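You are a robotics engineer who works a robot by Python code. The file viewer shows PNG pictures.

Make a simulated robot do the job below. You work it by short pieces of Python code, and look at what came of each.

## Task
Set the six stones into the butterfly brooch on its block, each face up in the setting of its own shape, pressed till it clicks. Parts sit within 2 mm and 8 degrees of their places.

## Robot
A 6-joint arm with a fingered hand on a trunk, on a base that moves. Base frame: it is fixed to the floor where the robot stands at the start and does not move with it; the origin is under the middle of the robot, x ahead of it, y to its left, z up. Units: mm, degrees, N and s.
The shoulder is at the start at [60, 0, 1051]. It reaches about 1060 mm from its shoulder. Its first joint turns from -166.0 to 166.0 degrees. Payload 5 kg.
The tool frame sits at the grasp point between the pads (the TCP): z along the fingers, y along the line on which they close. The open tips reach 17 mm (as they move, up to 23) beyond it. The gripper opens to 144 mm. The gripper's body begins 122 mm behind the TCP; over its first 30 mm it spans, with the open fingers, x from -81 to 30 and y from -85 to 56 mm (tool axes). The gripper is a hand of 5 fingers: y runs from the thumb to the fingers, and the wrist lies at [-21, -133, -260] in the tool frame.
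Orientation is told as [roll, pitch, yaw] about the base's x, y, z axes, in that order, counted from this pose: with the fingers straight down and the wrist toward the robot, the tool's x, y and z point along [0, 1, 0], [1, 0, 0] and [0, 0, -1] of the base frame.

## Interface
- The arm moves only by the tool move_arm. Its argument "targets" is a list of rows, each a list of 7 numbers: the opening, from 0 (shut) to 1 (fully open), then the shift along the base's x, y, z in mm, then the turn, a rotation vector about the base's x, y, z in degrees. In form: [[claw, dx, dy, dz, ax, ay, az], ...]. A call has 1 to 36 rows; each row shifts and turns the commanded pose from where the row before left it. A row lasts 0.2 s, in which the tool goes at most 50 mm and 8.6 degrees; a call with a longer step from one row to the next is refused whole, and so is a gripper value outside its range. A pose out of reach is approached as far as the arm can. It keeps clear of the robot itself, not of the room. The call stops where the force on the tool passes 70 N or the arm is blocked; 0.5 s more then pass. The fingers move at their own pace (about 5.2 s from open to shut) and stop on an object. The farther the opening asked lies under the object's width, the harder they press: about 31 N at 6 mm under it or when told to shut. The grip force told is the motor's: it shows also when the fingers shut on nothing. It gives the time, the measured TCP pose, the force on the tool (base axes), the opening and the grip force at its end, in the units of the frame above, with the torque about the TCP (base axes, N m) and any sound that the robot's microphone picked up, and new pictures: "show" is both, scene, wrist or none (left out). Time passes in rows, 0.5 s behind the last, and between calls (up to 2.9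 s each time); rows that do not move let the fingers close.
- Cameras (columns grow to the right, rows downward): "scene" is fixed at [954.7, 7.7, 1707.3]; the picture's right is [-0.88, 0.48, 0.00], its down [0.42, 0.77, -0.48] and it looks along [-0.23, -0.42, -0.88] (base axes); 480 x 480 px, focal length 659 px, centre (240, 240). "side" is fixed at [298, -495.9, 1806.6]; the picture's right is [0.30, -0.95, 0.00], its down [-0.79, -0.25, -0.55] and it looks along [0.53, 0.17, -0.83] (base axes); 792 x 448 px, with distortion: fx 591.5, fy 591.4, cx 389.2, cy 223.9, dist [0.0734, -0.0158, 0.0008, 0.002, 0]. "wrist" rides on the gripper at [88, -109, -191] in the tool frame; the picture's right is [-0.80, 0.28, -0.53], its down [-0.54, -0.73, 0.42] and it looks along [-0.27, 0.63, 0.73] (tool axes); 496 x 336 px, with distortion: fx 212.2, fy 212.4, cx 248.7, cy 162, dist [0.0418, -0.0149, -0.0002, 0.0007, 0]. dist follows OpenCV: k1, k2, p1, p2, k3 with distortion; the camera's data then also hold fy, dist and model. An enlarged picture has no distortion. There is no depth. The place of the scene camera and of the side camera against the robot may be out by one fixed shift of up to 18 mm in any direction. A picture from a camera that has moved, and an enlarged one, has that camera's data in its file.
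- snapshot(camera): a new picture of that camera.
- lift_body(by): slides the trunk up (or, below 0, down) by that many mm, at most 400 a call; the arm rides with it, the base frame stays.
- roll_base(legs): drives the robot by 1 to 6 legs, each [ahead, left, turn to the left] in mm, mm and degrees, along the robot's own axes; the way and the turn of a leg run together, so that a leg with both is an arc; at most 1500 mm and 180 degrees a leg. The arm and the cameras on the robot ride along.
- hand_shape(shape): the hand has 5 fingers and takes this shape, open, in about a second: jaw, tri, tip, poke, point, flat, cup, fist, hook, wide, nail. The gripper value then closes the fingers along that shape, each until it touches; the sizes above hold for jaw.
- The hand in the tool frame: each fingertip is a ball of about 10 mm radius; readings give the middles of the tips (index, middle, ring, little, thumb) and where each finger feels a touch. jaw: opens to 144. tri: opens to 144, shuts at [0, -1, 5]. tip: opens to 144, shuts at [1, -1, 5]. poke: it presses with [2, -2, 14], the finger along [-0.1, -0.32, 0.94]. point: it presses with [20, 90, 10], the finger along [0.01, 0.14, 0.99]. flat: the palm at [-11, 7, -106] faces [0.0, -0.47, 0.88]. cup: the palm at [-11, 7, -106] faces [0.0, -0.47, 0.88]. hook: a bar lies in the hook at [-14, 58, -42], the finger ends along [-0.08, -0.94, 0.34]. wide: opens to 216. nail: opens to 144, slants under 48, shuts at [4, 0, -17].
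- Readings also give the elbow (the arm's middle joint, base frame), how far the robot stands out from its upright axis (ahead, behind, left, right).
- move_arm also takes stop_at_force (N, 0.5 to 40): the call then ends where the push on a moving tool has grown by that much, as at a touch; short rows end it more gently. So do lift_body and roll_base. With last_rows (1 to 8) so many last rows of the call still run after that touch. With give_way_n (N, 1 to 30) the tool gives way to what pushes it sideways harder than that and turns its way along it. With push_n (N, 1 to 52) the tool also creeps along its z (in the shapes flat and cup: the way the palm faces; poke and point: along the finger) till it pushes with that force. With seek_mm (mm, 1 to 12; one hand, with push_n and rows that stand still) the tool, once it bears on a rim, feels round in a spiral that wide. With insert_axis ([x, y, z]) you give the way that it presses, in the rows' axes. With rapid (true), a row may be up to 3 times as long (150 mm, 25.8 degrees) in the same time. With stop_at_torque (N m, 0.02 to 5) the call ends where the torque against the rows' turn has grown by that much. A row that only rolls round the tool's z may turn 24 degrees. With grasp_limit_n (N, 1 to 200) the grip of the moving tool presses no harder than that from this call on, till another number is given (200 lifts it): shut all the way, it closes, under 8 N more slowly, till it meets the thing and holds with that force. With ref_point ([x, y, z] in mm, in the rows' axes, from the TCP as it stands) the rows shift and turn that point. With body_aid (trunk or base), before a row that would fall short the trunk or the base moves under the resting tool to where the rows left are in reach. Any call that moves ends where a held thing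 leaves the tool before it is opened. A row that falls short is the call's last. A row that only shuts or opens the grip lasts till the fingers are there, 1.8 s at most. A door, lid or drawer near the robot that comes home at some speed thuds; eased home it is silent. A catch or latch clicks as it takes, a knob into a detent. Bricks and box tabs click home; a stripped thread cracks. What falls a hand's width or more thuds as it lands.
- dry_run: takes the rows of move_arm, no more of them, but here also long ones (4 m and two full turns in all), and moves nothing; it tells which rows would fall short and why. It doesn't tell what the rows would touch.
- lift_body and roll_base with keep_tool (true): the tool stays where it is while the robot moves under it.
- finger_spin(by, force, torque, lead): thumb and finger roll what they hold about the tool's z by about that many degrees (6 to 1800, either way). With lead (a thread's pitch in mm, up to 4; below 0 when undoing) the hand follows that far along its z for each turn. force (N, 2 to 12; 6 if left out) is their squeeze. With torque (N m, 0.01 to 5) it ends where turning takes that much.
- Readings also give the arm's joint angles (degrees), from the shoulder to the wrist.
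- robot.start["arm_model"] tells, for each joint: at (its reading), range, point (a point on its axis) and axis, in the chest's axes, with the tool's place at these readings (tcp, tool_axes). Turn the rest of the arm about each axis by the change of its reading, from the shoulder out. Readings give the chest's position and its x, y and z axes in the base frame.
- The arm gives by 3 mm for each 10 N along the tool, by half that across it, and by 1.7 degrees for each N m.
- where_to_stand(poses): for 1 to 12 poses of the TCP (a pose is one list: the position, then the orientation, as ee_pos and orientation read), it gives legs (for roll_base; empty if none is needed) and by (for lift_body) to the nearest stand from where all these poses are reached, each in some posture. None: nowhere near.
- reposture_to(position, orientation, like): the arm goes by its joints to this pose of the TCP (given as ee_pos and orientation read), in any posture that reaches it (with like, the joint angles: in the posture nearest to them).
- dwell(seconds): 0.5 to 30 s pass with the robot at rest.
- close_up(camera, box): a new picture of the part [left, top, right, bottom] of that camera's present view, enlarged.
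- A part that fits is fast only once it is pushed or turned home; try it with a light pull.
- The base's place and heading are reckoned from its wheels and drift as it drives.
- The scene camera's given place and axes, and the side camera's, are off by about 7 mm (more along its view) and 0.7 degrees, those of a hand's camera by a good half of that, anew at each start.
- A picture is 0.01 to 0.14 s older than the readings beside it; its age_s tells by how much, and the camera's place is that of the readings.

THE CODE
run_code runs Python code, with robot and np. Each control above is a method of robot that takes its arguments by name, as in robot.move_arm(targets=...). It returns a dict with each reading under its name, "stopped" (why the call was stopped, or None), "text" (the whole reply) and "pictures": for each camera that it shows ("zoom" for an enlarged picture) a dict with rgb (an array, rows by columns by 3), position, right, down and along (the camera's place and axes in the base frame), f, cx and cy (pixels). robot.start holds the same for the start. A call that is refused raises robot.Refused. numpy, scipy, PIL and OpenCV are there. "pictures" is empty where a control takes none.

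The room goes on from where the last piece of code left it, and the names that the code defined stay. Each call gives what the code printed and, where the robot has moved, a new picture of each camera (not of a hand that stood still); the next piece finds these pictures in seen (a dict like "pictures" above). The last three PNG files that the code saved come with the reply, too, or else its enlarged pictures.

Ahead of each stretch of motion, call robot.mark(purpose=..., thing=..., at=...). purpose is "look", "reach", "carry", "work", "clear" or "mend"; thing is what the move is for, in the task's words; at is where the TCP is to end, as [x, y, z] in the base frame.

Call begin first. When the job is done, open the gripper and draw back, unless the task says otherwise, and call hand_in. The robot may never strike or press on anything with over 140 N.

Request:
begin()

```text
The code runs in /workdir/runs/start0.
clock: 0.0
ee_pos: [170.7, -323.8, 1039.2]
orientation: [0.0, -0.1, 0.0]
wrist_force: [-0.4, 0.2, 0.9]
moment: [0.04, -0.01, 0.0]
gripper_width: 144.0
gripper_force: 0.1
shape: jaw
fingertips: [[9.3, 80.8, 4.6], [-15.6, 82.2, 5.9], [-39.3, 83.2, 0.4], [-61.1, 80.5, -26.2], [0.2, -83.5, 2.4]]
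joint angles: [93.6, -15.1, 0.0, 125.1, 11.2, 90.9, -132.1]
elbow: [62.7, 53.3, 1404.0]
trunk travel left (down, up): [-460.0, 130.0]
robot x, y, heading: [-1.4, -2.2, -0.1]
stands out: [319.0, 319.0, 319.0, 412.0]
chest position: [-0.6, -0.3, 1050.5]
chest axes: [[1.0, 0.0, 0.0003], [0.0, 1.0, 0.0003], [-0.0003, -0.0003, 1.0]]
at 0 s; pictures: scene, wrist, side
```

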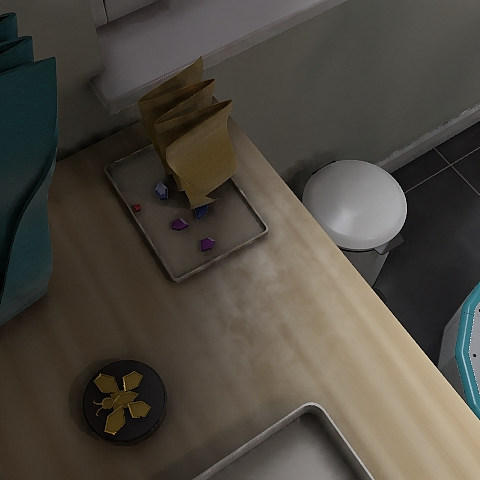

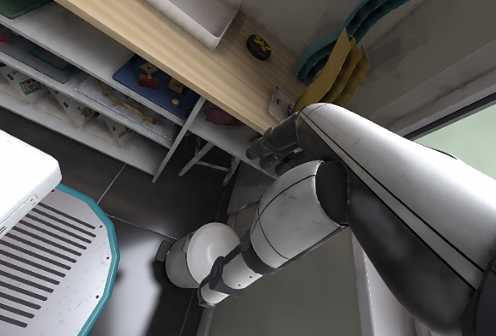

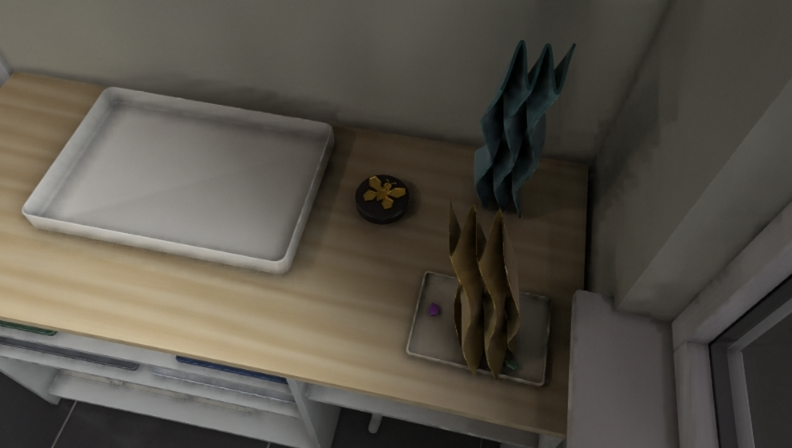

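```python
import json
from PIL import Image
s=robot.start
for k,v in s.items():
    if k not in('pictures',): print(k, v)
for k,p in s['pictures'].items():
    print(k,{a:b for a,b in p.items() if a!='rgb'})
r1=robot.close_up(camera='scene',box=[90,120,290,320])
r2=robot.close_up(camera='scene',box=[74,352,174,452])
r3=robot.close_up(camera='side',box=[390,190,590,400])
for r in (r1,r2,r3):
    print(r['text']); print({a:b for a,b in r['pictures']['zoom'].items() if a!='rgb'}, r['pictures']['zoom']['rgb'].shape)
```

```text
stopped None
text clock: 0.0
ee_pos: [170.7, -323.8, 1039.2]
orientation: [0.0, -0.1, 0.0]
wrist_force: [-0.4, 0.2, 0.9]
moment: [0.04, -0.01, 0.0]
gripper_width: 144.0
gripper_force: 0.1
shape: jaw
fingertips: [[9.3, 80.8, 4.6], [-15.6, 82.2, 5.9], [-39.3, 83.2, 0.4], [-61.1, 80.5, -26.2], [0.2, -83.5, 2.4]]
joint angles: [93.6, -15.1, 0.0, 125.1, 11.2, 90.9, -132.1]
elbow: [62.7, 53.3, 1404.0]
trunk travel left (down, up): [-460.0, 130.0]
robot x, y, heading: [-1.4, -2.2, -0.1]
stands out: [319.0, 319.0, 319.0, 412.0]
chest position: [-0.6, -0.3, 1050.5]
chest axes: [[1.0, 0.0, 0.0003], [0.0, 1.0, 0.0003], [-0.0003, -0.0003, 1.0]]
clock 0.0
ee_pos [170.7, -323.8, 1039.2]
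orientation [0.0, -0.1, 0.0]
wrist_force [-0.4, 0.2, 0.9]
moment [0.04, -0.01, 0.0]
gripper_width 144.0
gripper_force 0.1
shape jaw
fingertips [[9.3, 80.8, 4.6], [-15.6, 82.2, 5.9], [-39.3, 83.2, 0.4], [-61.1, 80.5, -26.2], [0.2, -83.5, 2.4]]
joint angles [93.6, -15.1, 0.0, 125.1, 11.2, 90.9, -132.1]
elbow [62.7, 53.3, 1404.0]
trunk travel left (down, up) [-460.0, 130.0]
robot x, y, heading [-1.4, -2.2, -0.1]
stands out [319.0, 319.0, 319.0, 412.0]
chest position [-0.6, -0.3, 1050.5]
chest axes [[1.0, 0.0, 0.0003], [0.0, 1.0, 0.0003], [-0.0003, -0.0003, 1.0]]
arm_model {'at': [93.6, -15.07, 0.0, 125.07, 11.24, 90.95, -132.05], 'range': [[-164.0, 164.0], [-84.0, 118.0], [0.0, 0.0], [2.0, 147.0], [-164.0, 164.0], [-164.0, 164.0], [-172.0, 172.0]], 'point': [[60.3, 0.2, -171.4], [60.3, 0.3, 0.2], [62.1, 27.8, 102.7], [63.8, 54.4, 352.0], [55.2, -82.1, 343.9], [38.8, -343.7, 248.5], [80.9, -343.7, 192.6]], 'axis': [[-0.0003, -0.0003, -1.0], [0.998, -0.0627, -0.0003], [0.0, 0.0, 0.0], [0.998, -0.0627, -0.0003], [-0.059, -0.9379, -0.3418], [0.8145, -0.58, -0.0126], [0.6016, -0.0002, -0.7988]], 'slides': [False, False, False, False, False, False, False], 'tcp': [172.0, -322.5, -11.8], 'tool_axes': [[0.0, 1.0, -0.0003], [1.0, 0.0, -0.0003], [-0.0003, -0.0003, -1.0]]}
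scene {'position': array([ 954.7,    7.7, 1707.3]), 'right': array([-0.8797,  0.4755,  0.    ]), 'down': array([ 0.4183,  0.774 , -0.4753]), 'along': array([-0.226 , -0.4182, -0.8798]), 'f': 659.4, 'cx': 240.0, 'cy': 240.0, 'age_s': 0.023}
wrist {'position': array([  61.9, -234.2, 1229.4]), 'right': array([ 0.2847, -0.7961,  0.5341]), 'down': array([-0.7255, -0.543 , -0.4227]), 'along': array([ 0.6266, -0.2671, -0.7321]), 'f': 212.2, 'cx': 248.7, 'cy': 162.0, 'fy': 212.4, 'dist': array([ 0.0418, -0.0149, -0.0002,  0.0007,  0.    ]), 'model': 'radial', 'age_s': 0.024}
side {'position': array([ 298. , -495.9, 1806.6]), 'right': array([ 0.3017, -0.9534,  0.    ]), 'down': array([-0.7945, -0.2514, -0.5528]), 'along': array([ 0.527 ,  0.1668, -0.8333]), 'f': 591.5, 'cx': 389.2, 'cy': 223.9, 'fy': 591.4, 'dist': array([ 0.0734, -0.0158,  0.0008,  0.002 ,  0.    ]), 'model': 'radial', 'age_s': 0.047}
2.40 times; it has an f, cx and cy of its own
{'position': array([ 954.7,    7.7, 1707.3]), 'right': array([-0.8797,  0.4755,  0.    ]), 'down': array([ 0.4183,  0.774 , -0.4753]), 'along': array([-0.226 , -0.4182, -0.8798]), 'f': 1582.5, 'cx': 360.0, 'cy': 288.0, 'age_s': 0.023} (480, 480, 3)
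4.80 times; it has an f, cx and cy of its own
{'position': array([ 954.7,    7.7, 1707.3]), 'right': array([-0.8797,  0.4755,  0.    ]), 'down': array([ 0.4183,  0.774 , -0.4753]), 'along': array([-0.226 , -0.4182, -0.8798]), 'f': 3165.1, 'cx': 796.8, 'cy': -537.6, 'age_s': 0.023} (480, 480, 3)
2.14 times; it has an f, cx and cy of its own
{'position': array([ 298. , -495.9, 1806.6]), 'right': array([ 0.3017, -0.9534,  0.    ]), 'down': array([-0.7945, -0.2514, -0.5528]), 'along': array([ 0.527 ,  0.1668, -0.8333]), 'f': 1266.6, 'cx': 182.3, 'cy': 72.5, 'age_s': 0.047} (447, 792, 3)
at 0 s; pictures: 002_zoom.png, 003_zoom.png, 004_zoom.png
```

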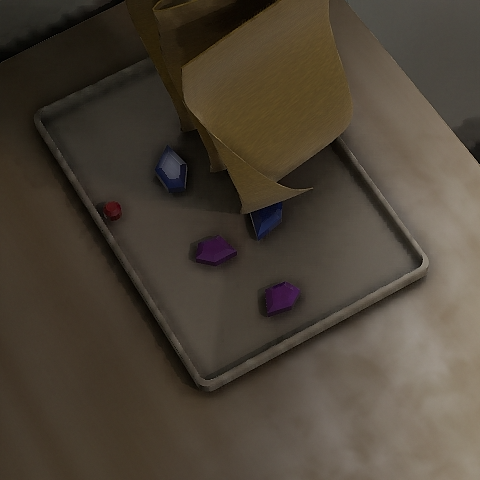

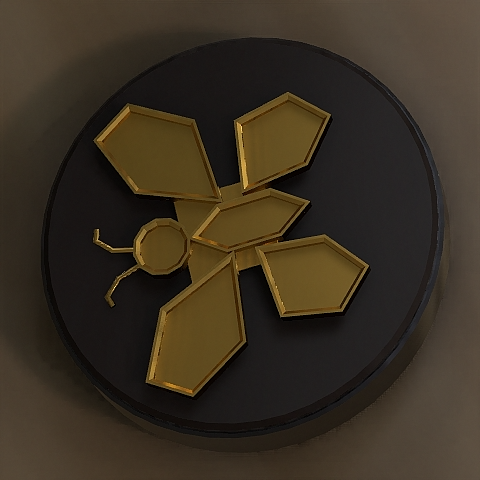

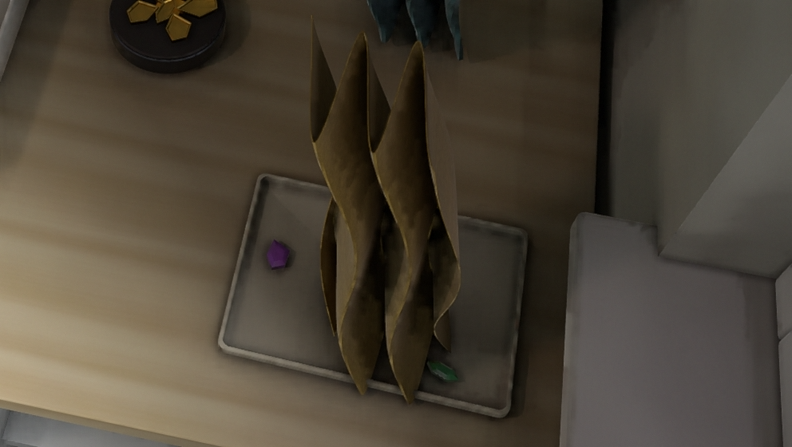

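```python
import cv2
def ray(c,u,v):
    fy=c.get('fy',c['f'])
    if 'dist' in c:
        K=np.array([[c['f'],0,c['cx']],[0,fy,c['cy']],[0,0,1]])
        x,y=cv2.undistortPoints(np.array([[[u,v]]],float),K,np.array(c['dist']))[0,0]
    else:
        x,y=(u-c['cx'])/c['f'],(v-c['cy'])/fy
    d=x*np.array(c['right'])+y*np.array(c['down'])+np.array(c['along'])
    return np.array(c['position'],float),d/np.linalg.norm(d)
def onz(c,u,v,z):
    o,d=ray(c,u,v); return o+d*(z-o[2])/d[2]
def tri(*obs):
    A=np.zeros((3,3));b=np.zeros(3);rs=[]
    for c,u,v in obs:
        o,d=ray(c,u,v);M=np.eye(3)-np.outer(d,d);A+=M;b+=M@o;rs.append((o,M))
    p=np.linalg.solve(A,b)
    return p.round(1),[round(float(np.linalg.norm(M@(p-o))),1) for o,M in rs]
def proj(c,P):
    P=np.atleast_2d(np.array(P,float))-c['position']
    x=P@c['right']/(P@c['along']);y=P@c['down']/(P@c['along'])
    if 'dist' in c:
        k1,k2,p1,p2,k3=c['dist'];r2=x*x+y*y;f=1+k1*r2+k2*r2*r2+k3*r2**3
        x,y=x*f+2*p1*x*y+p2*(r2+2*x*x),y*f+p1*(r2+2*y*y)+2*p2*x*y
    return np.c_[c['cx']+c['f']*x,c['cy']+c.get('fy',c['f'])*y]
SC,SI,W0=[s['pictures'][k] for k in('scene','side','wrist')]
z1,z2,z3=[r['pictures']['zoom'] for r in(r1,r2,r3)]
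print('purple',tri((z1,282,297),(z3,277,254)))
print('tray c1',tri((z1,205,385),(z3,261,176)))
print('tray c2',tri((z1,427,266),(z3,221,346)))
print('tray c3',tri((z1,37,114),(z3,527,230)))
print('brooch',tri((SC,124,399),(SI,384,193)))
print('big tray',tri((SC,314,405),(SI,284,267)))
def zoom(cam,box,name=None,gain=1.0):
    z=robot.close_up(camera=cam,box=box)['pictures']['zoom']
    if name:
        im=(255*np.clip(z['rgb']/255.*gain,0,1)**0.8).astype(np.uint8)
        Image.fromarray(im).resize((im.shape[1]*2,im.shape[0]*2),Image.LANCZOS).save(name)
    return z
za=zoom('scene',[100,40,290,230],'a.png',1.5)
zb=zoom('wrist',[230,0,400,150],'b.png',1.3)
zc=zoom('side',[430,290,570,400],'c.png',1.5)
```

```text
purple (array([ 771.9, -432.4,  816.4]), [1.5, 1.5])
tray c1 (array([ 841.5, -399.4,  816.6]), [2.2, 2.2])
tray c2 (array([ 678.8, -409.8,  813.7]), [1.0, 1.0])
tray c3 (array([ 855.2, -632. ,  823.7]), [1.4, 1.4])
brooch (array([ 980.7, -268.6,  835.9]), [0.1, 0.1])
big tray (array([ 761.7, -141.9,  832.6]), [0.4, 0.4])
at 0 s; pictures: a.png, b.png, c.png
```

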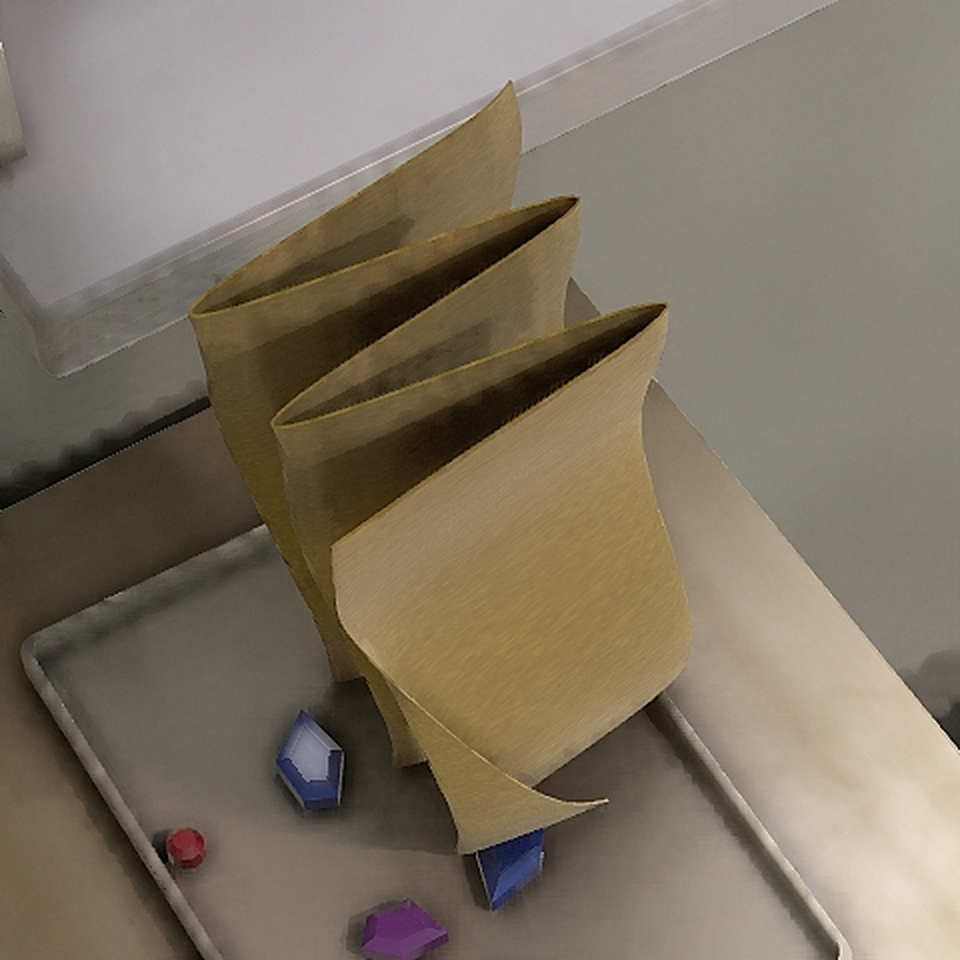

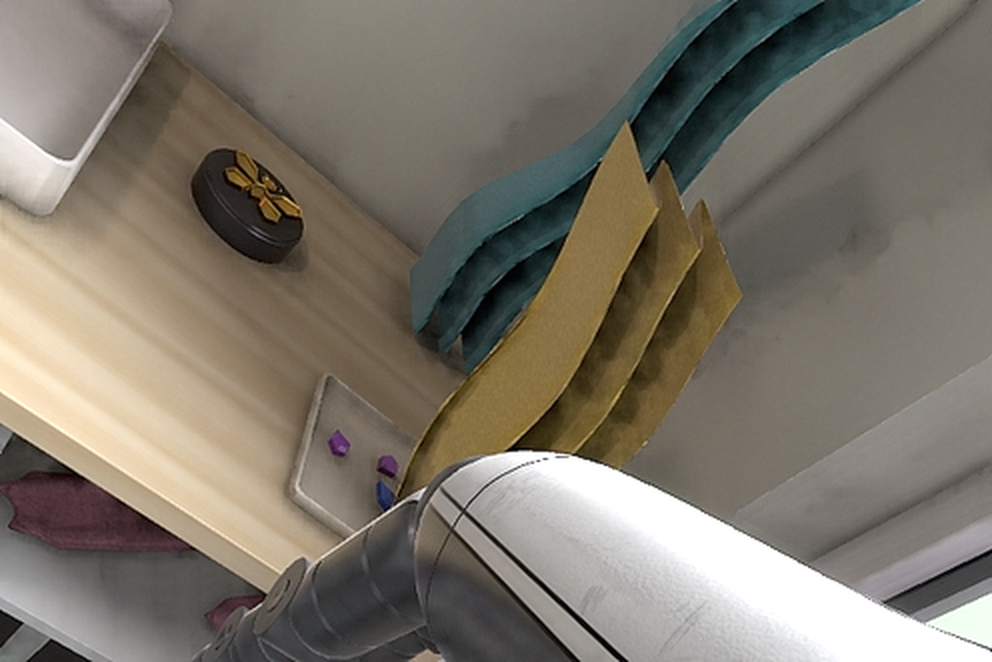

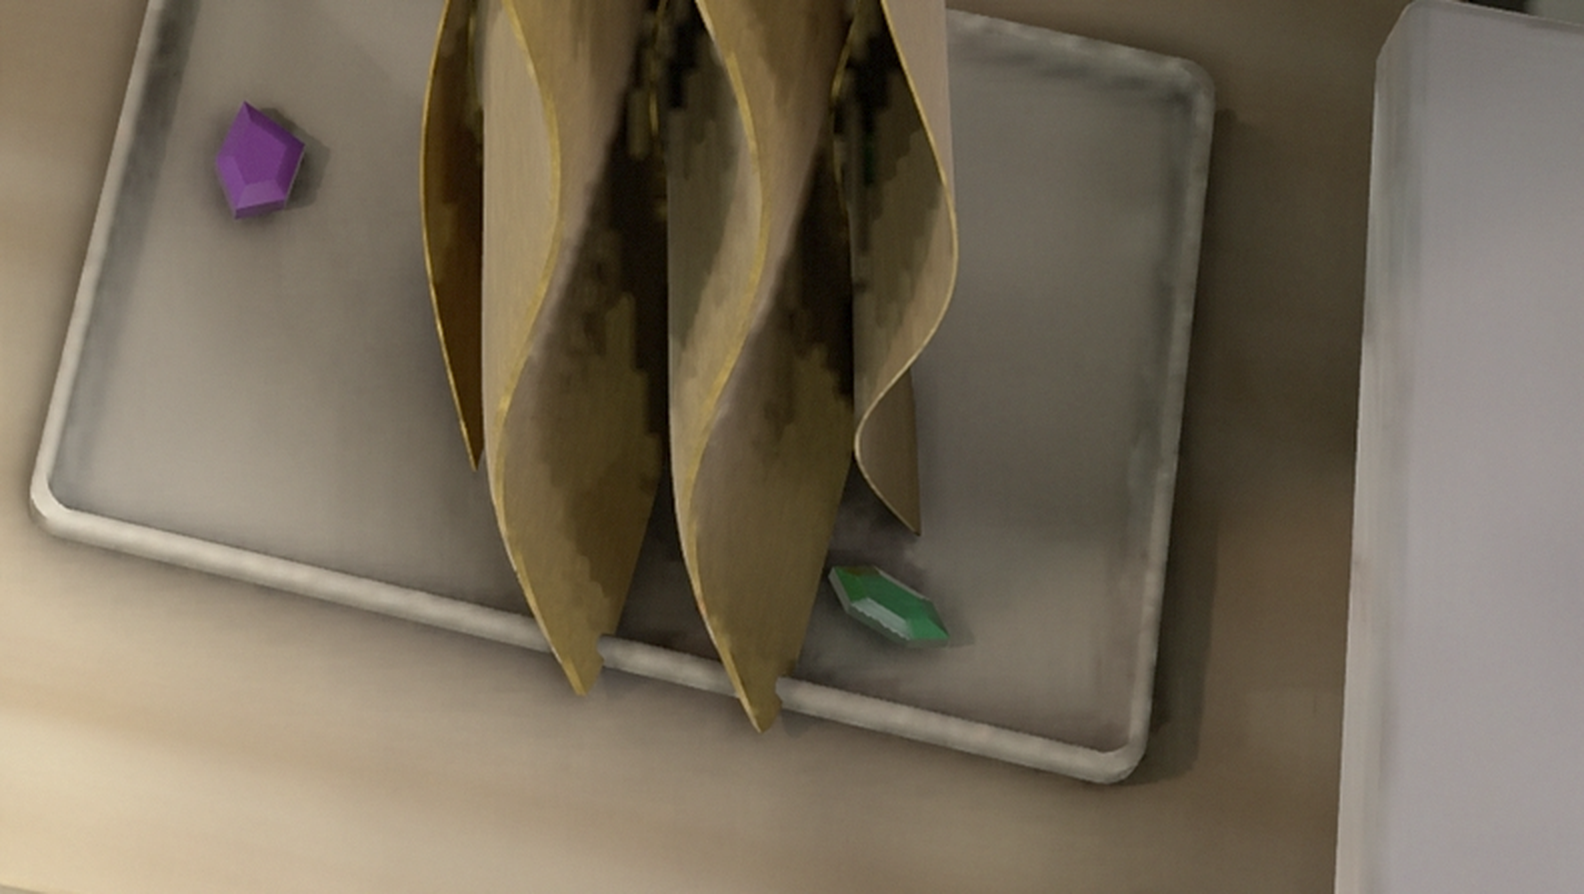

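```python
A=[(332,547),(667,304),(273,425),(579,198),(191,314),(511,81)]
B=[(312,17),(313,142),(363,33),(371,152),(419,40),(428,170)]
for a,b in zip(A,B): print(tri((za,a[0]/2,a[1]/2),(z3,*b)))
print('bottoms scene')
for a in [(460,853),(608,801),(396,767),(335,682)]: print(onz(za,a[0]/2,a[1]/2,808).round())
print('bottoms side')
for a in [(476,470),(582,695),(762,733),(919,535)]: print(onz(zc,a[0]/2,a[1]/2,808).round())
print(tri((za,304,400.5),(zc,238,235)))
print('stones')
for n,a in dict(red=(113,211),blue1=(171,168),blue2=(266,218),p1=(215,251),p2=(282,297)).items(): print(n,onz(z1,*a,814).round(1))
print('green',onz(zc,888/2,603/2,814).round(1))
print('sill',onz(SI,575,291,900),onz(SC,108,112,900), tri((SC,89,80),(SI,575,291)))
print('teal',tri((SC,56,57),(SI,481,120)), onz(SI,480,205,805),onz(SI,520,217,805), onz(SC,47,292,805))
print('table edge',onz(SI,0,319,805),onz(SI,565,432,805),onz(SC,480,420,805),onz(SC,232,118,805))
print('table back',onz(SI,14,72,805),onz(SI,588,163,805))
zd=zoom('scene',[125,170,225,270],'a.png',1.8)
ze=zoom('side',[340,165,430,230],'b.png',1.5)
zf=zoom('side',[400,20,700,230],'c.png',1.5)
```

```text
(array([ 816.4, -425.7, 1098.9]), [0.1, 0.1])
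(array([ 718.2, -450.9, 1100.6]), [0.5, 0.5])
(array([ 813.5, -462.5, 1099.5]), [0.2, 0.2])
(array([ 721.7, -488.4, 1101.7]), [0.3, 0.3])
(array([ 817.4, -499.9, 1101.6]), [0.3, 0.3])
(array([ 719.4, -526.5, 1103.7]), [0.7, 0.7])
bottoms scene
[ 765. -506.  808.]
[ 715. -501.  808.]
[ 769. -545.  808.]
[ 772. -584.  808.]
bottoms side
[ 717. -496.  808.]
[ 675. -529.  808.]
[ 678. -568.  808.]
[ 732. -591.  808.]
(array([ 716.1, -497.1,  813.2]), [1.4, 1.4])
stones
red [ 841. -545.  814.]
blue1 [ 793.1 -557.3  814. ]
blue2 [ 754.7 -492.3  814. ]
p1 [ 795.1 -485.8  814. ]
p2 [ 772.2 -434.9  814. ]
green [ 712.1 -586.8  814. ]
sill [ 836.23747818 -655.84076304  900.        ] [ 820.31150092 -672.58609126  900.        ] (array([ 819.3, -661.2,  964.8]), [23.8, 23.8])
teal (array([ 881.3, -457.9, 1228.5]), [21.6, 21.6]) [1032.97725062 -460.46729148  805.        ] [1028.01618427 -544.45554852  805.        ] [1018.11370367 -480.53027834  805.        ]
table edge [525.85609369 309.2784501  805.        ] [ 630.47106767 -690.13170021  805.        ] [568.59514103 -22.55460174 805.        ] [ 621.15555771 -638.57344863  805.        ]
table back [1075.53035203  685.65050188  805.        ] [1211.36395889 -656.57845976  805.        ]
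at 0 s; pictures: a.png, b.png, c.png
```

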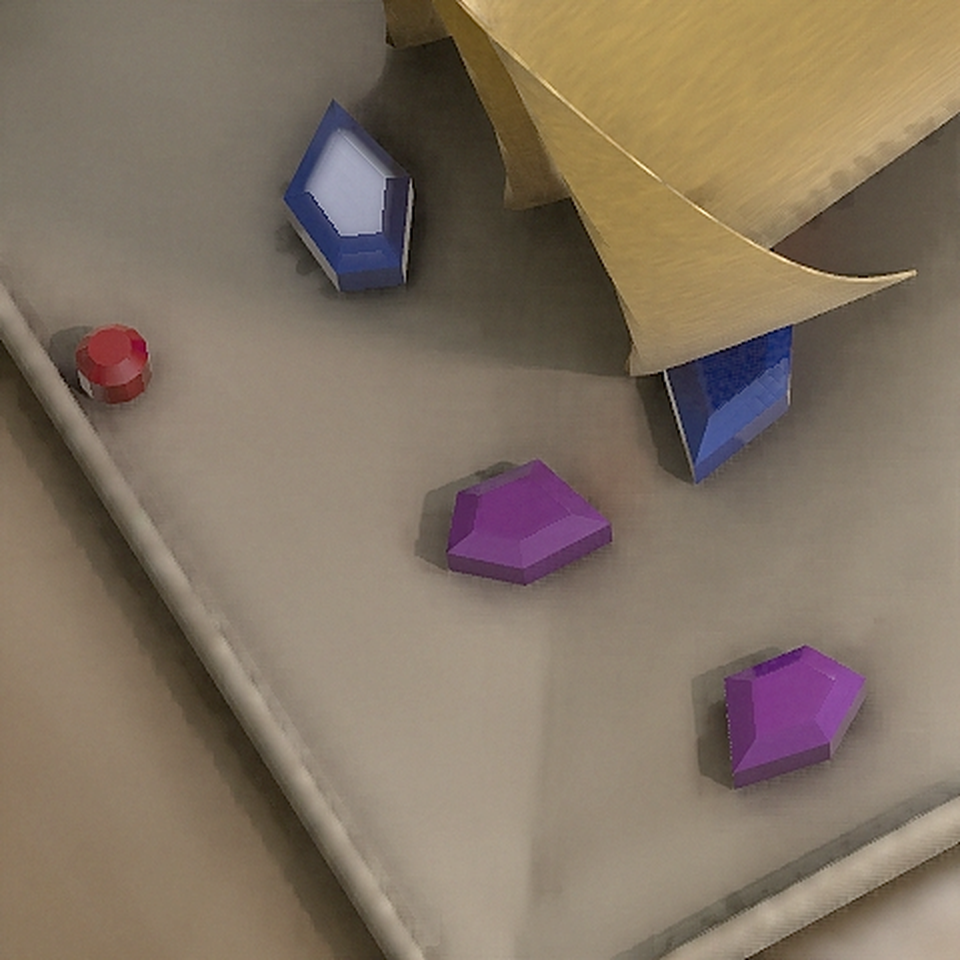

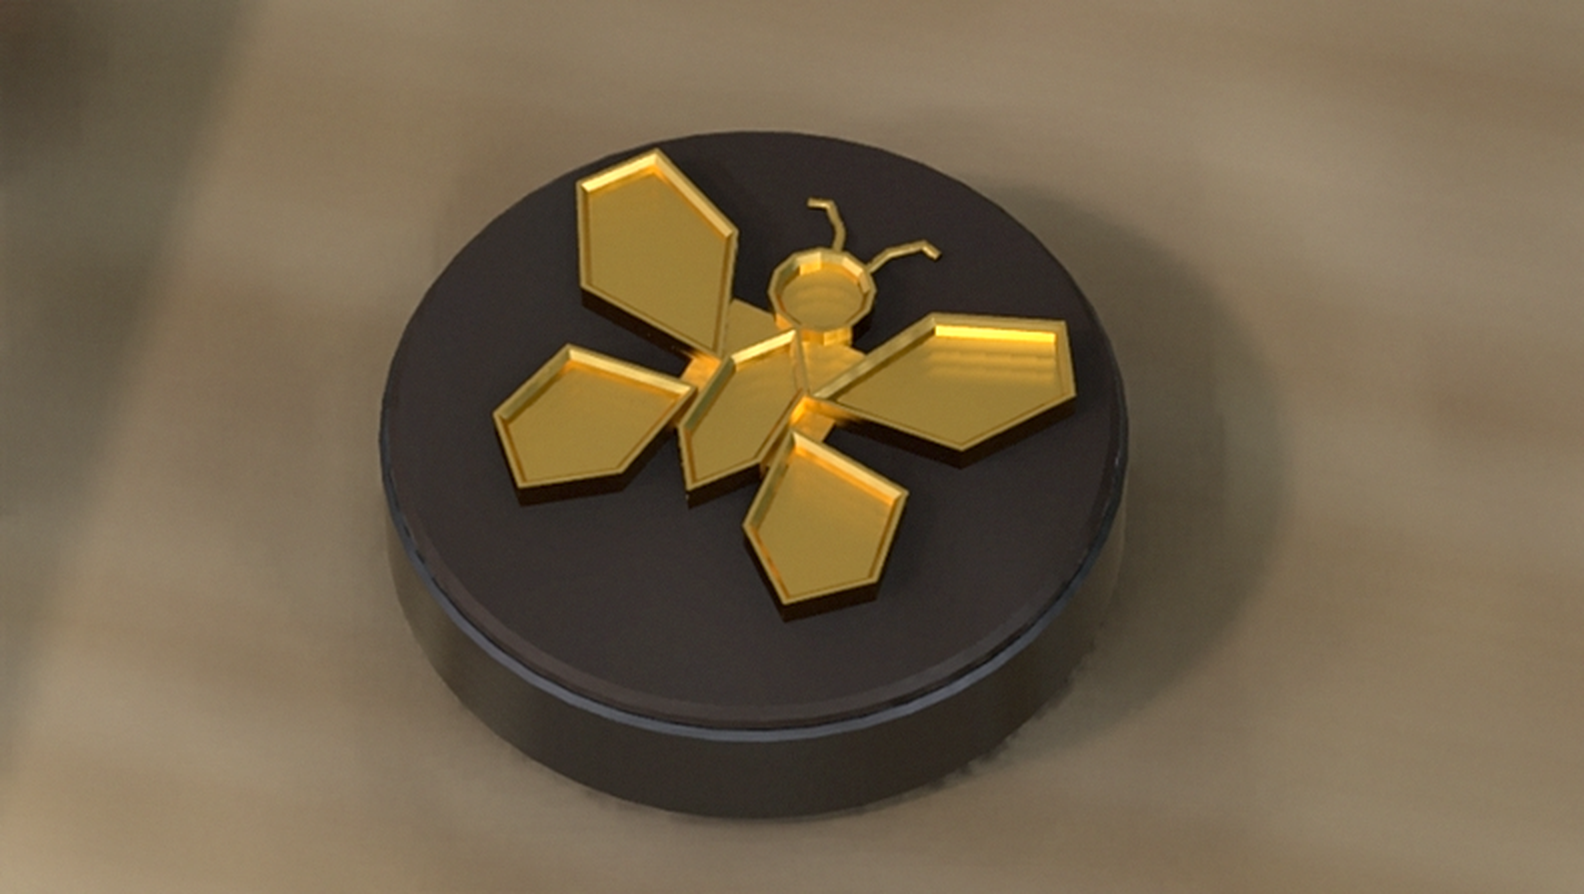

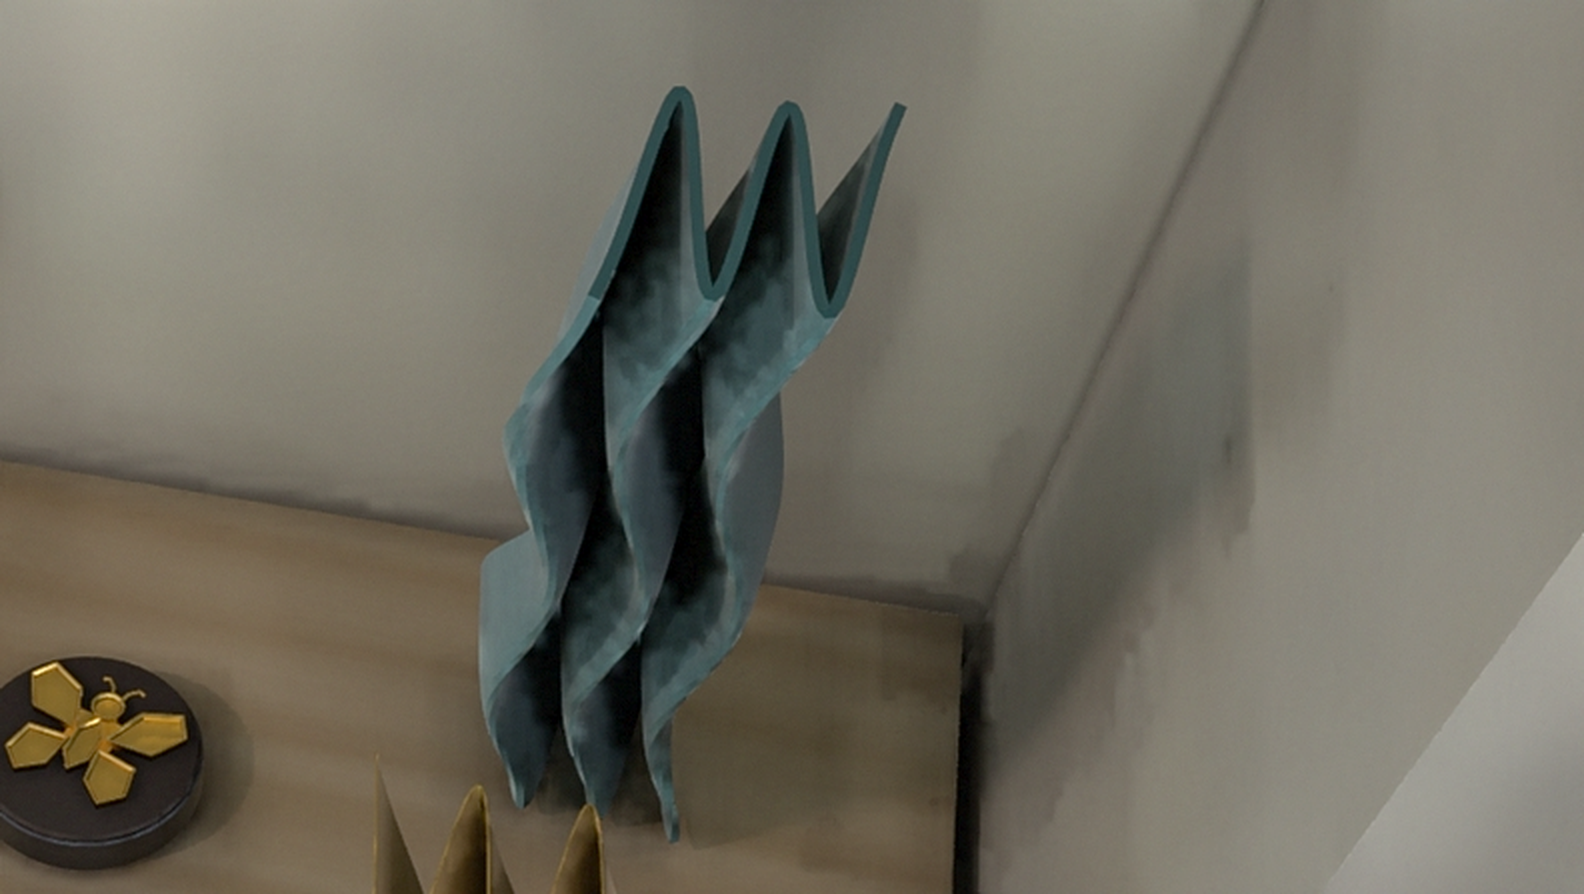

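```python
zg=zoom('scene',[175,185,225,235],'a.png',2.0)
zh=zoom('side',[455,345,535,390],'b.png',1.8)
zi=zoom('scene',[84,362,164,442],'c.png',2.0)
print(zg['f'],zh['f'],zi['f'])
print('bin',onz(SC,355,205,300),onz(W0,215,252,300),tri((SC,355,205),(W0,214,253)))
```

```text
6330.2 5895.2 3956.4
bin [ 293.310885   -612.07778041  300.        ] [ 320.39070443 -579.99834641  300.        ] (array([ 309.3, -581.9,  331.2]), [15.1, 15.1])
at 0 s; pictures: a.png, b.png, c.png
```

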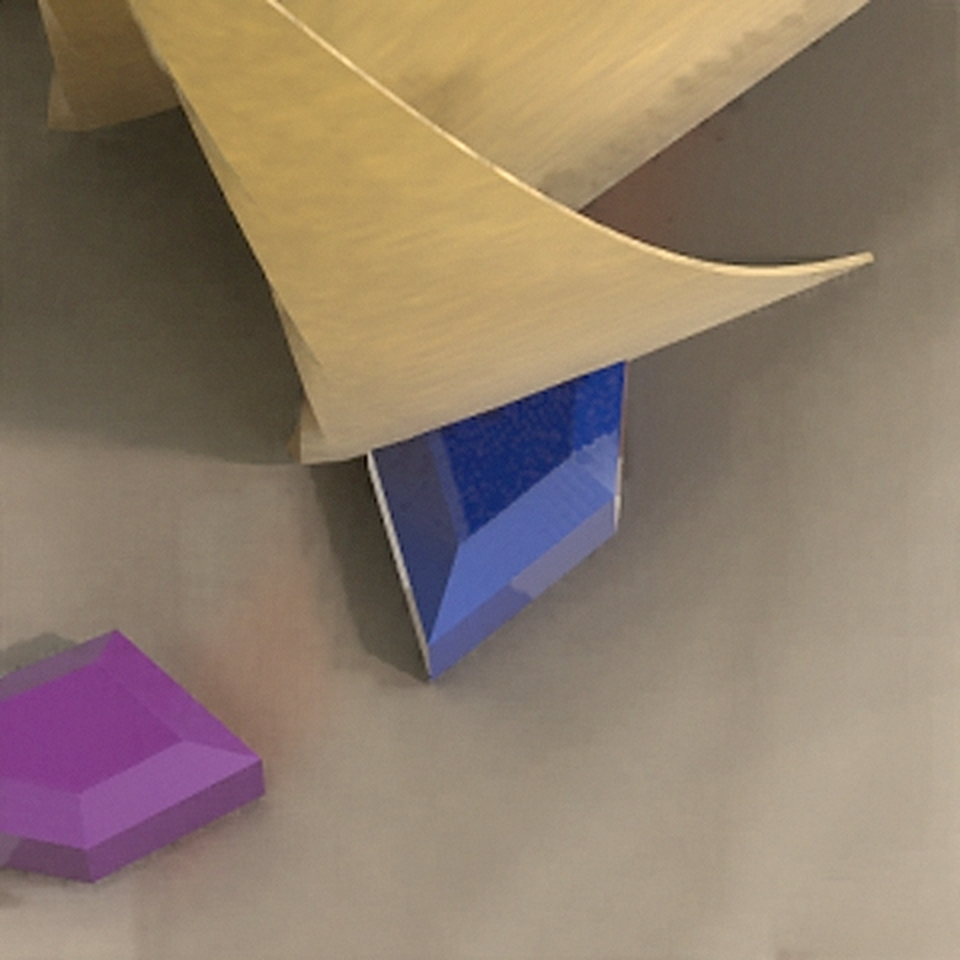

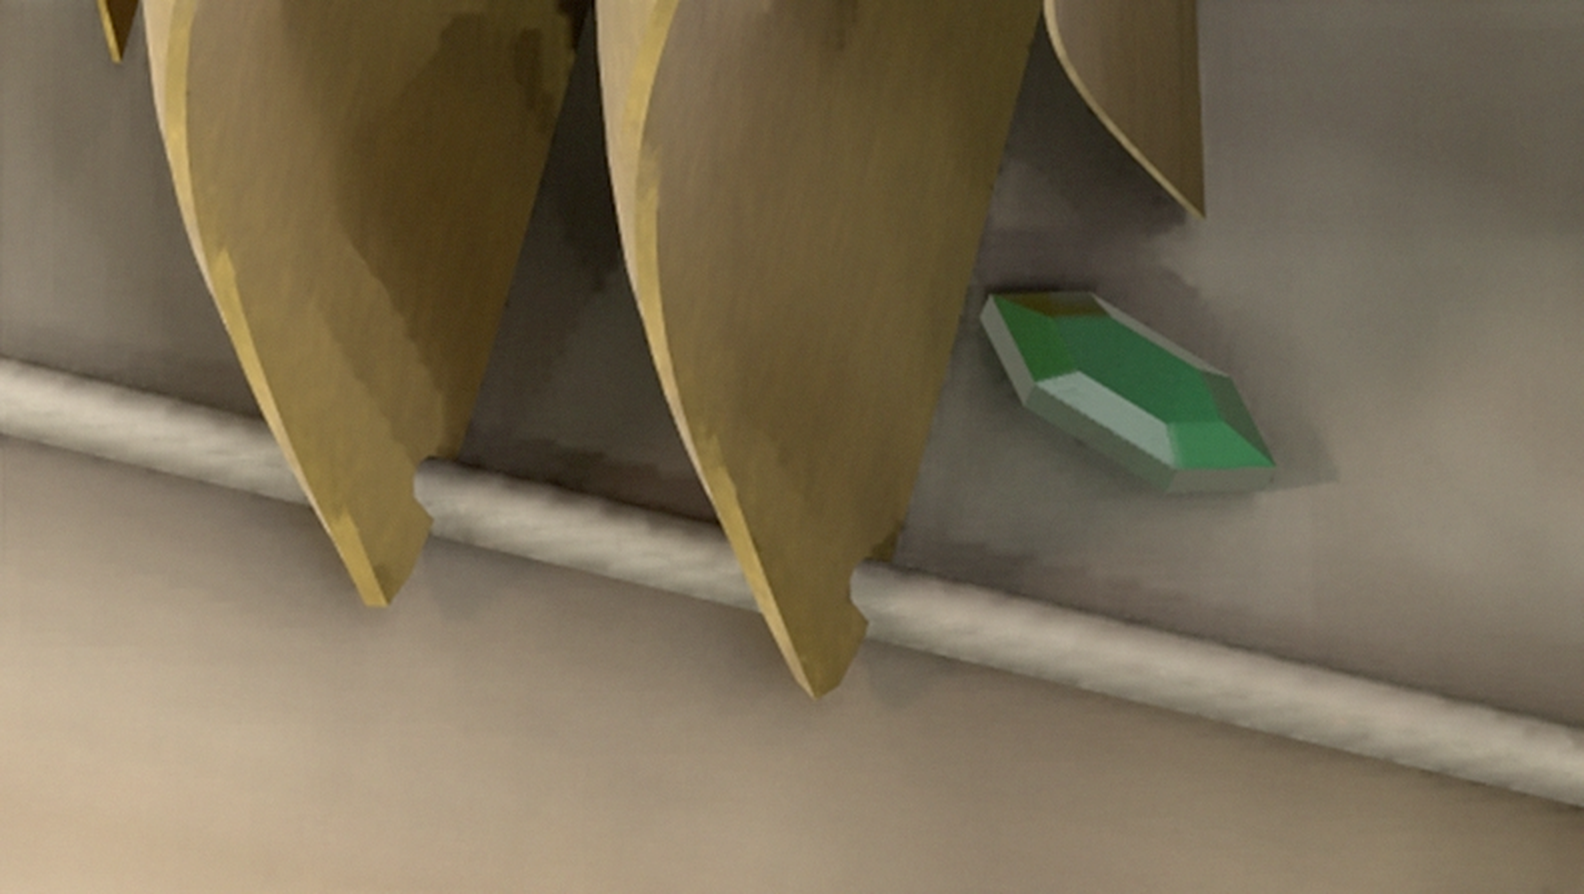

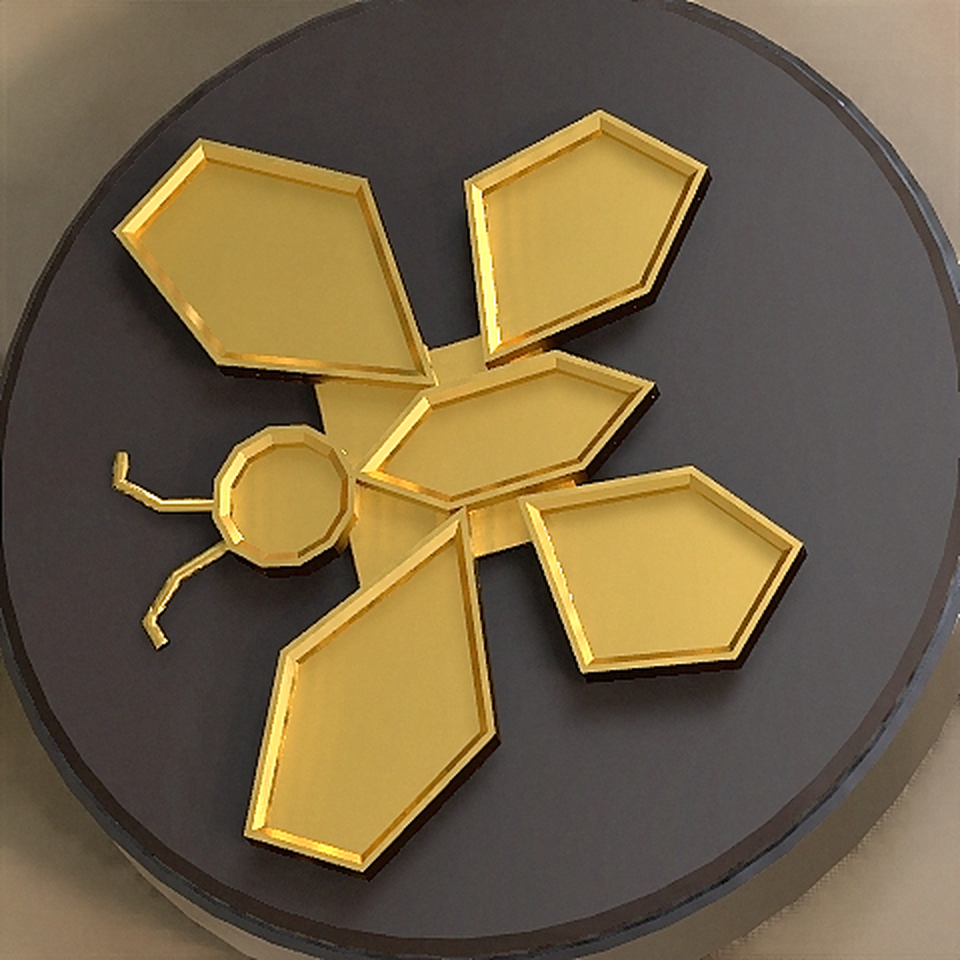

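```python
np.set_printoptions(suppress=True,precision=2,linewidth=160)
setS=dict(RU=[(436,384),(367,178),(200,139),(114,233),(217,364)],
 RL=[(487,367),(464,182),(600,110),(708,166),(651,292)],
 LL=[(519,498),(693,466),(804,543),(737,660),(583,672)],
 LU=[(465,507),(496,735),(364,871),(245,836),(281,652)],
 B=[(356,478),(421,393),(556,351),(655,383),(584,469),(451,509)],H=[(284,496)])
setI=dict(RU=[(812,398),(962,451),(1076,395),(1065,320),(932,313)],
 RL=[(793,430),(908,490),(877,582),(783,605),(743,527)],
 LL=[(697,387),(622,475),(519,490),(493,415),(568,345)],
 LU=[(720,357),(581,289),(576,181),(658,149),(738,233)],H=[(822,290)])
for k in setI:
    for a,b in zip(setS[k],setI[k]): print(k,tri((zi,a[0]/2,a[1]/2),(ze,b[0]/2,b[1]/2)))
def ccw(P):
    P=np.array(P)[:,:2]
    ar=np.sum(P[:,0]*np.roll(P[:,1],-1)-np.roll(P[:,0],-1)*P[:,1])
    return P if ar>0 else np.r_[P[:1],P[:0:-1]]
def cen(P):
    x,y=P[:,0],P[:,1];x1,y1=np.roll(x,-1),np.roll(y,-1);c=x*y1-x1*y
    return np.array([((x+x1)*c).sum(),((y+y1)*c).sum()])/(3*c.sum())
def desc(n,P):
    P=ccw(P);E=np.roll(P,-1,0)-P
    print(n,'cen',cen(P),'len',np.linalg.norm(E,axis=1),'dir',np.degrees(np.arctan2(E[:,1],E[:,0])))
    return P
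SET={}
for k in setS:
    P=[onz(zi,a/2,b/2,836) for a,b in setS[k]]
    if k!='H': SET[k]=desc(k,P)
    else: print(P)
st=dict(p1=[(611,521),(540,460),(458,491),(447,553),(525,568)],
 p2=[(734,770),(830,742),(866,680),(806,645),(725,679)],
 b1=[(333,99),(284,199),(338,277),(405,268),(413,180)])
ST={}
for k in st: ST[k]=desc(k,[onz(zd,a/2,b/2,814) for a,b in st[k]])
ST['g']=desc('g',[onz(zh,a/2,b/2,814) for a,b in [(991,294),(1093,293),(1229,376),(1276,466),(1173,469),(1036,384)]])
print('b2',[onz(zg,a/2,b/2,814) for a,b in [(428,648),(615,493),(626,362),(372,455)]])
desc('p2 side',[onz(zc,a/2,b/2,814) for a,b in [(246,101),(304,145),(287,200),(237,206),(218,157)]])
```

```text
RU (array([ 981.2, -275.5,  836.3]), [1.7, 1.7])
RU (array([ 978.3, -300. ,  837.2]), [2.2, 2.2])
RU (array([ 993.1, -313. ,  837.3]), [2.2, 2.2])
RU (array([1005.7, -307.5,  837.6]), [2.2, 2.2])
RU (array([1001.3, -288.3,  837.3]), [2.3, 2.3])
RL (array([ 975.3, -274.6,  835.6]), [1.9, 1.9])
RL (array([ 969. , -294.4,  837.3]), [2.1, 2.1])
RL (array([ 952.2, -295. ,  836.8]), [2.1, 2.1])
RL (array([ 944.1, -283.2,  836.9]), [2.1, 2.1])
RL (array([ 955.7, -273.3,  836.6]), [2.0, 2.0])
LL (array([ 977.9, -259. ,  836.7]), [2.1, 2.1])
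LL (array([ 959.6, -253.3,  836.1]), [2.0, 2.0])
LL (array([ 952.4, -239.8,  836.2]), [2.0, 2.0])
LL (array([ 964.2, -231.6,  836.1]), [2.0, 2.0])
LL (array([ 979.5, -238.3,  836.6]), [2.1, 2.1])
LU (array([ 983.6, -260.7,  837.6]), [2.1, 2.1])
LU (array([ 990.6, -236.6,  835.9]), [2.2, 2.2])
LU (array([1008.8, -229.7,  837.1]), [2.2, 2.2])
LU (array([1018.7, -239.4,  836.6]), [2.2, 2.2])
LU (array([1007.5, -255.9,  836.2]), [2.3, 2.3])
H (array([1000.5, -271.3,  837. ]), [2.2, 2.2])
RU cen [ 992.5 -297.8] len [25.36 19.76 13.78 19.75 24.66] dir [-95.7  -41.54  23.21 102.88 146.38]
RL cen [ 961.59 -285.86] len [19.55 15.37 14.22 16.86 21.47] dir [ 177.27 -138.81  -55.48    1.16   73.27]
LL cen [ 968.88 -246.62] len [20.88 16.78 14.34 15.39 19.28] dir [  85.75  156.05 -145.35  -61.97  -17.79]
LU cen [1002.06 -247.31] len [24.6  19.87 13.72 19.51 25.45] dir [  11.84   55.82  135.91 -160.36 -105.97]
B cen [ 977.59 -268.65] len [11.32 15.   11.97 11.85 15.36 11.41] dir [ 133.97  168.79 -155.07  -46.07  -10.51   27.75]
[array([1002.  , -273.47,  836.  ])]
p1 cen [ 795.05 -487.19] len [16.62 14.36 11.66 13.06 16.17] dir [ -72.05   -4.36   55.61  139.29 -175.6 ]
p2 cen [ 772.56 -435.68] len [15.98 12.52 11.67 14.27 16.55] dir [ 169.96 -144.65  -61.61   -2.59   68.2 ]
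b1 cen [ 792.96 -555.86] len [21.18 18.26 11.17 17.35 21.64] dir [  42.21   94.48  160.67 -119.81  -76.9 ]
g cen [ 712.58 -587.49] len [ 8.75 13.48  9.    8.71 13.38  8.96] dir [-142.02 -107.15  -70.72   38.59   73.14  108.14]
b2 [array([ 766.11, -482.04,  814.  ]), array([ 745.99, -487.91,  814.  ]), array([ 739.46, -498.71,  814.  ]), array([ 761.93, -500.67,  814.  ])]
p2 side cen [ 771.86 -432.06] len [15.49 12.59 11.33 14.21 16.7 ] dir [ 171.3  -144.86  -65.03   -0.62   66.65]
at 0 s; pictures: none, as the robot has not moved
```

```python
for a,b in zip([(56,57),(31,37),(17,12)],[(594,296),(714,299),(830,315)]): print('teal',tri((SC,*a),(zf,b[0]/2,b[1]/2)))
print('sill',tri((SC,89,79),(SI,612,299)), tri((SC,107,102),(SI,574,292)))
print('wall corner',onz(SI,590,163,805), onz(SC,58,160,805), onz(SC,140,121,805))
poses=[[772,-435,812,0,0,-96],[962,-286,836,0,0,-90],[795,-487,812,0,0,-90],[969,-247,836,0,0,69],
[793,-556,812,0,0,9],[992,-298,836,0,0,-128],[753,-499,812,0,0,-71],[1002,-247,836,0,0,106],[712,-587,812,0,0,-17],[978,-269,836,0,0,79],[841,-545,812,0,0,-86]]
print(robot.where_to_stand(poses=poses))
poses2=list(poses);poses2[4]=[793,-556,812,0,0,-171];poses2[5]=[992,-298,836,0,0,52]
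print(robot.where_to_stand(poses=poses2))
zj=zoom('wrist',[0,100,330,336],'a.png',1.5)
zk=zoom('scene',[40,0,240,200],'b.png',1.8)
for p in [(62,186),(103,213),(120,255),(112,295),(88,335)]: print('base rim',onz(W0,*p,280).round())
for p in [(480,281),(461,308),(455,355),(465,400)]: print('base rim sc',onz(SC,*p,280).round())
print('shelf foot',onz(W0,155,181,0),onz(W0,0,125,0),onz(SI,312,448,0), onz(W0,200,98,780))
```

```text
teal (array([ 896. , -460.9, 1250.4]), [0.7, 0.7])
teal (array([ 907.4, -496.7, 1249.3]), [0.3, 0.3])
teal (array([ 908.4, -531.8, 1251.9]), [0.4, 0.4])
sill (array([ 824. , -711.5,  934.3]), [5.0, 5.0]) (array([ 817.2, -652.6,  937.4]), [6.3, 6.3])
wall corner [1212.62 -660.62  805.  ] [ 917.45 -698.38  805.  ] [ 763.7 -708.2  805. ]
{'stopped': None, 'text': 'legs: None\nby: None', 'legs': None, 'by': None, 'pictures': {}}
{'stopped': None, 'text': 'legs: None\nby: None', 'legs': None, 'by': None, 'pictures': {}}
base rim [293.  41. 280.]
base rim [ 271. -121.  280.]
base rim [ 173. -254.  280.]
base rim [  64. -304.  280.]
base rim [ -41. -306.  280.]
base rim sc [ 138. -302.  280.]
base rim sc [ 221. -267.  280.]
base rim sc [ 303. -182.  280.]
base rim sc [346. -90. 280.]
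shelf foot [ 597.38 -192.8     0.  ] [472.74 475.68   0.  ] [ 628.53 -155.59    0.  ] [ 543.17 -186.37  780.  ]
at 0 s; pictures: scene, wrist, side, a.png, b.png
```

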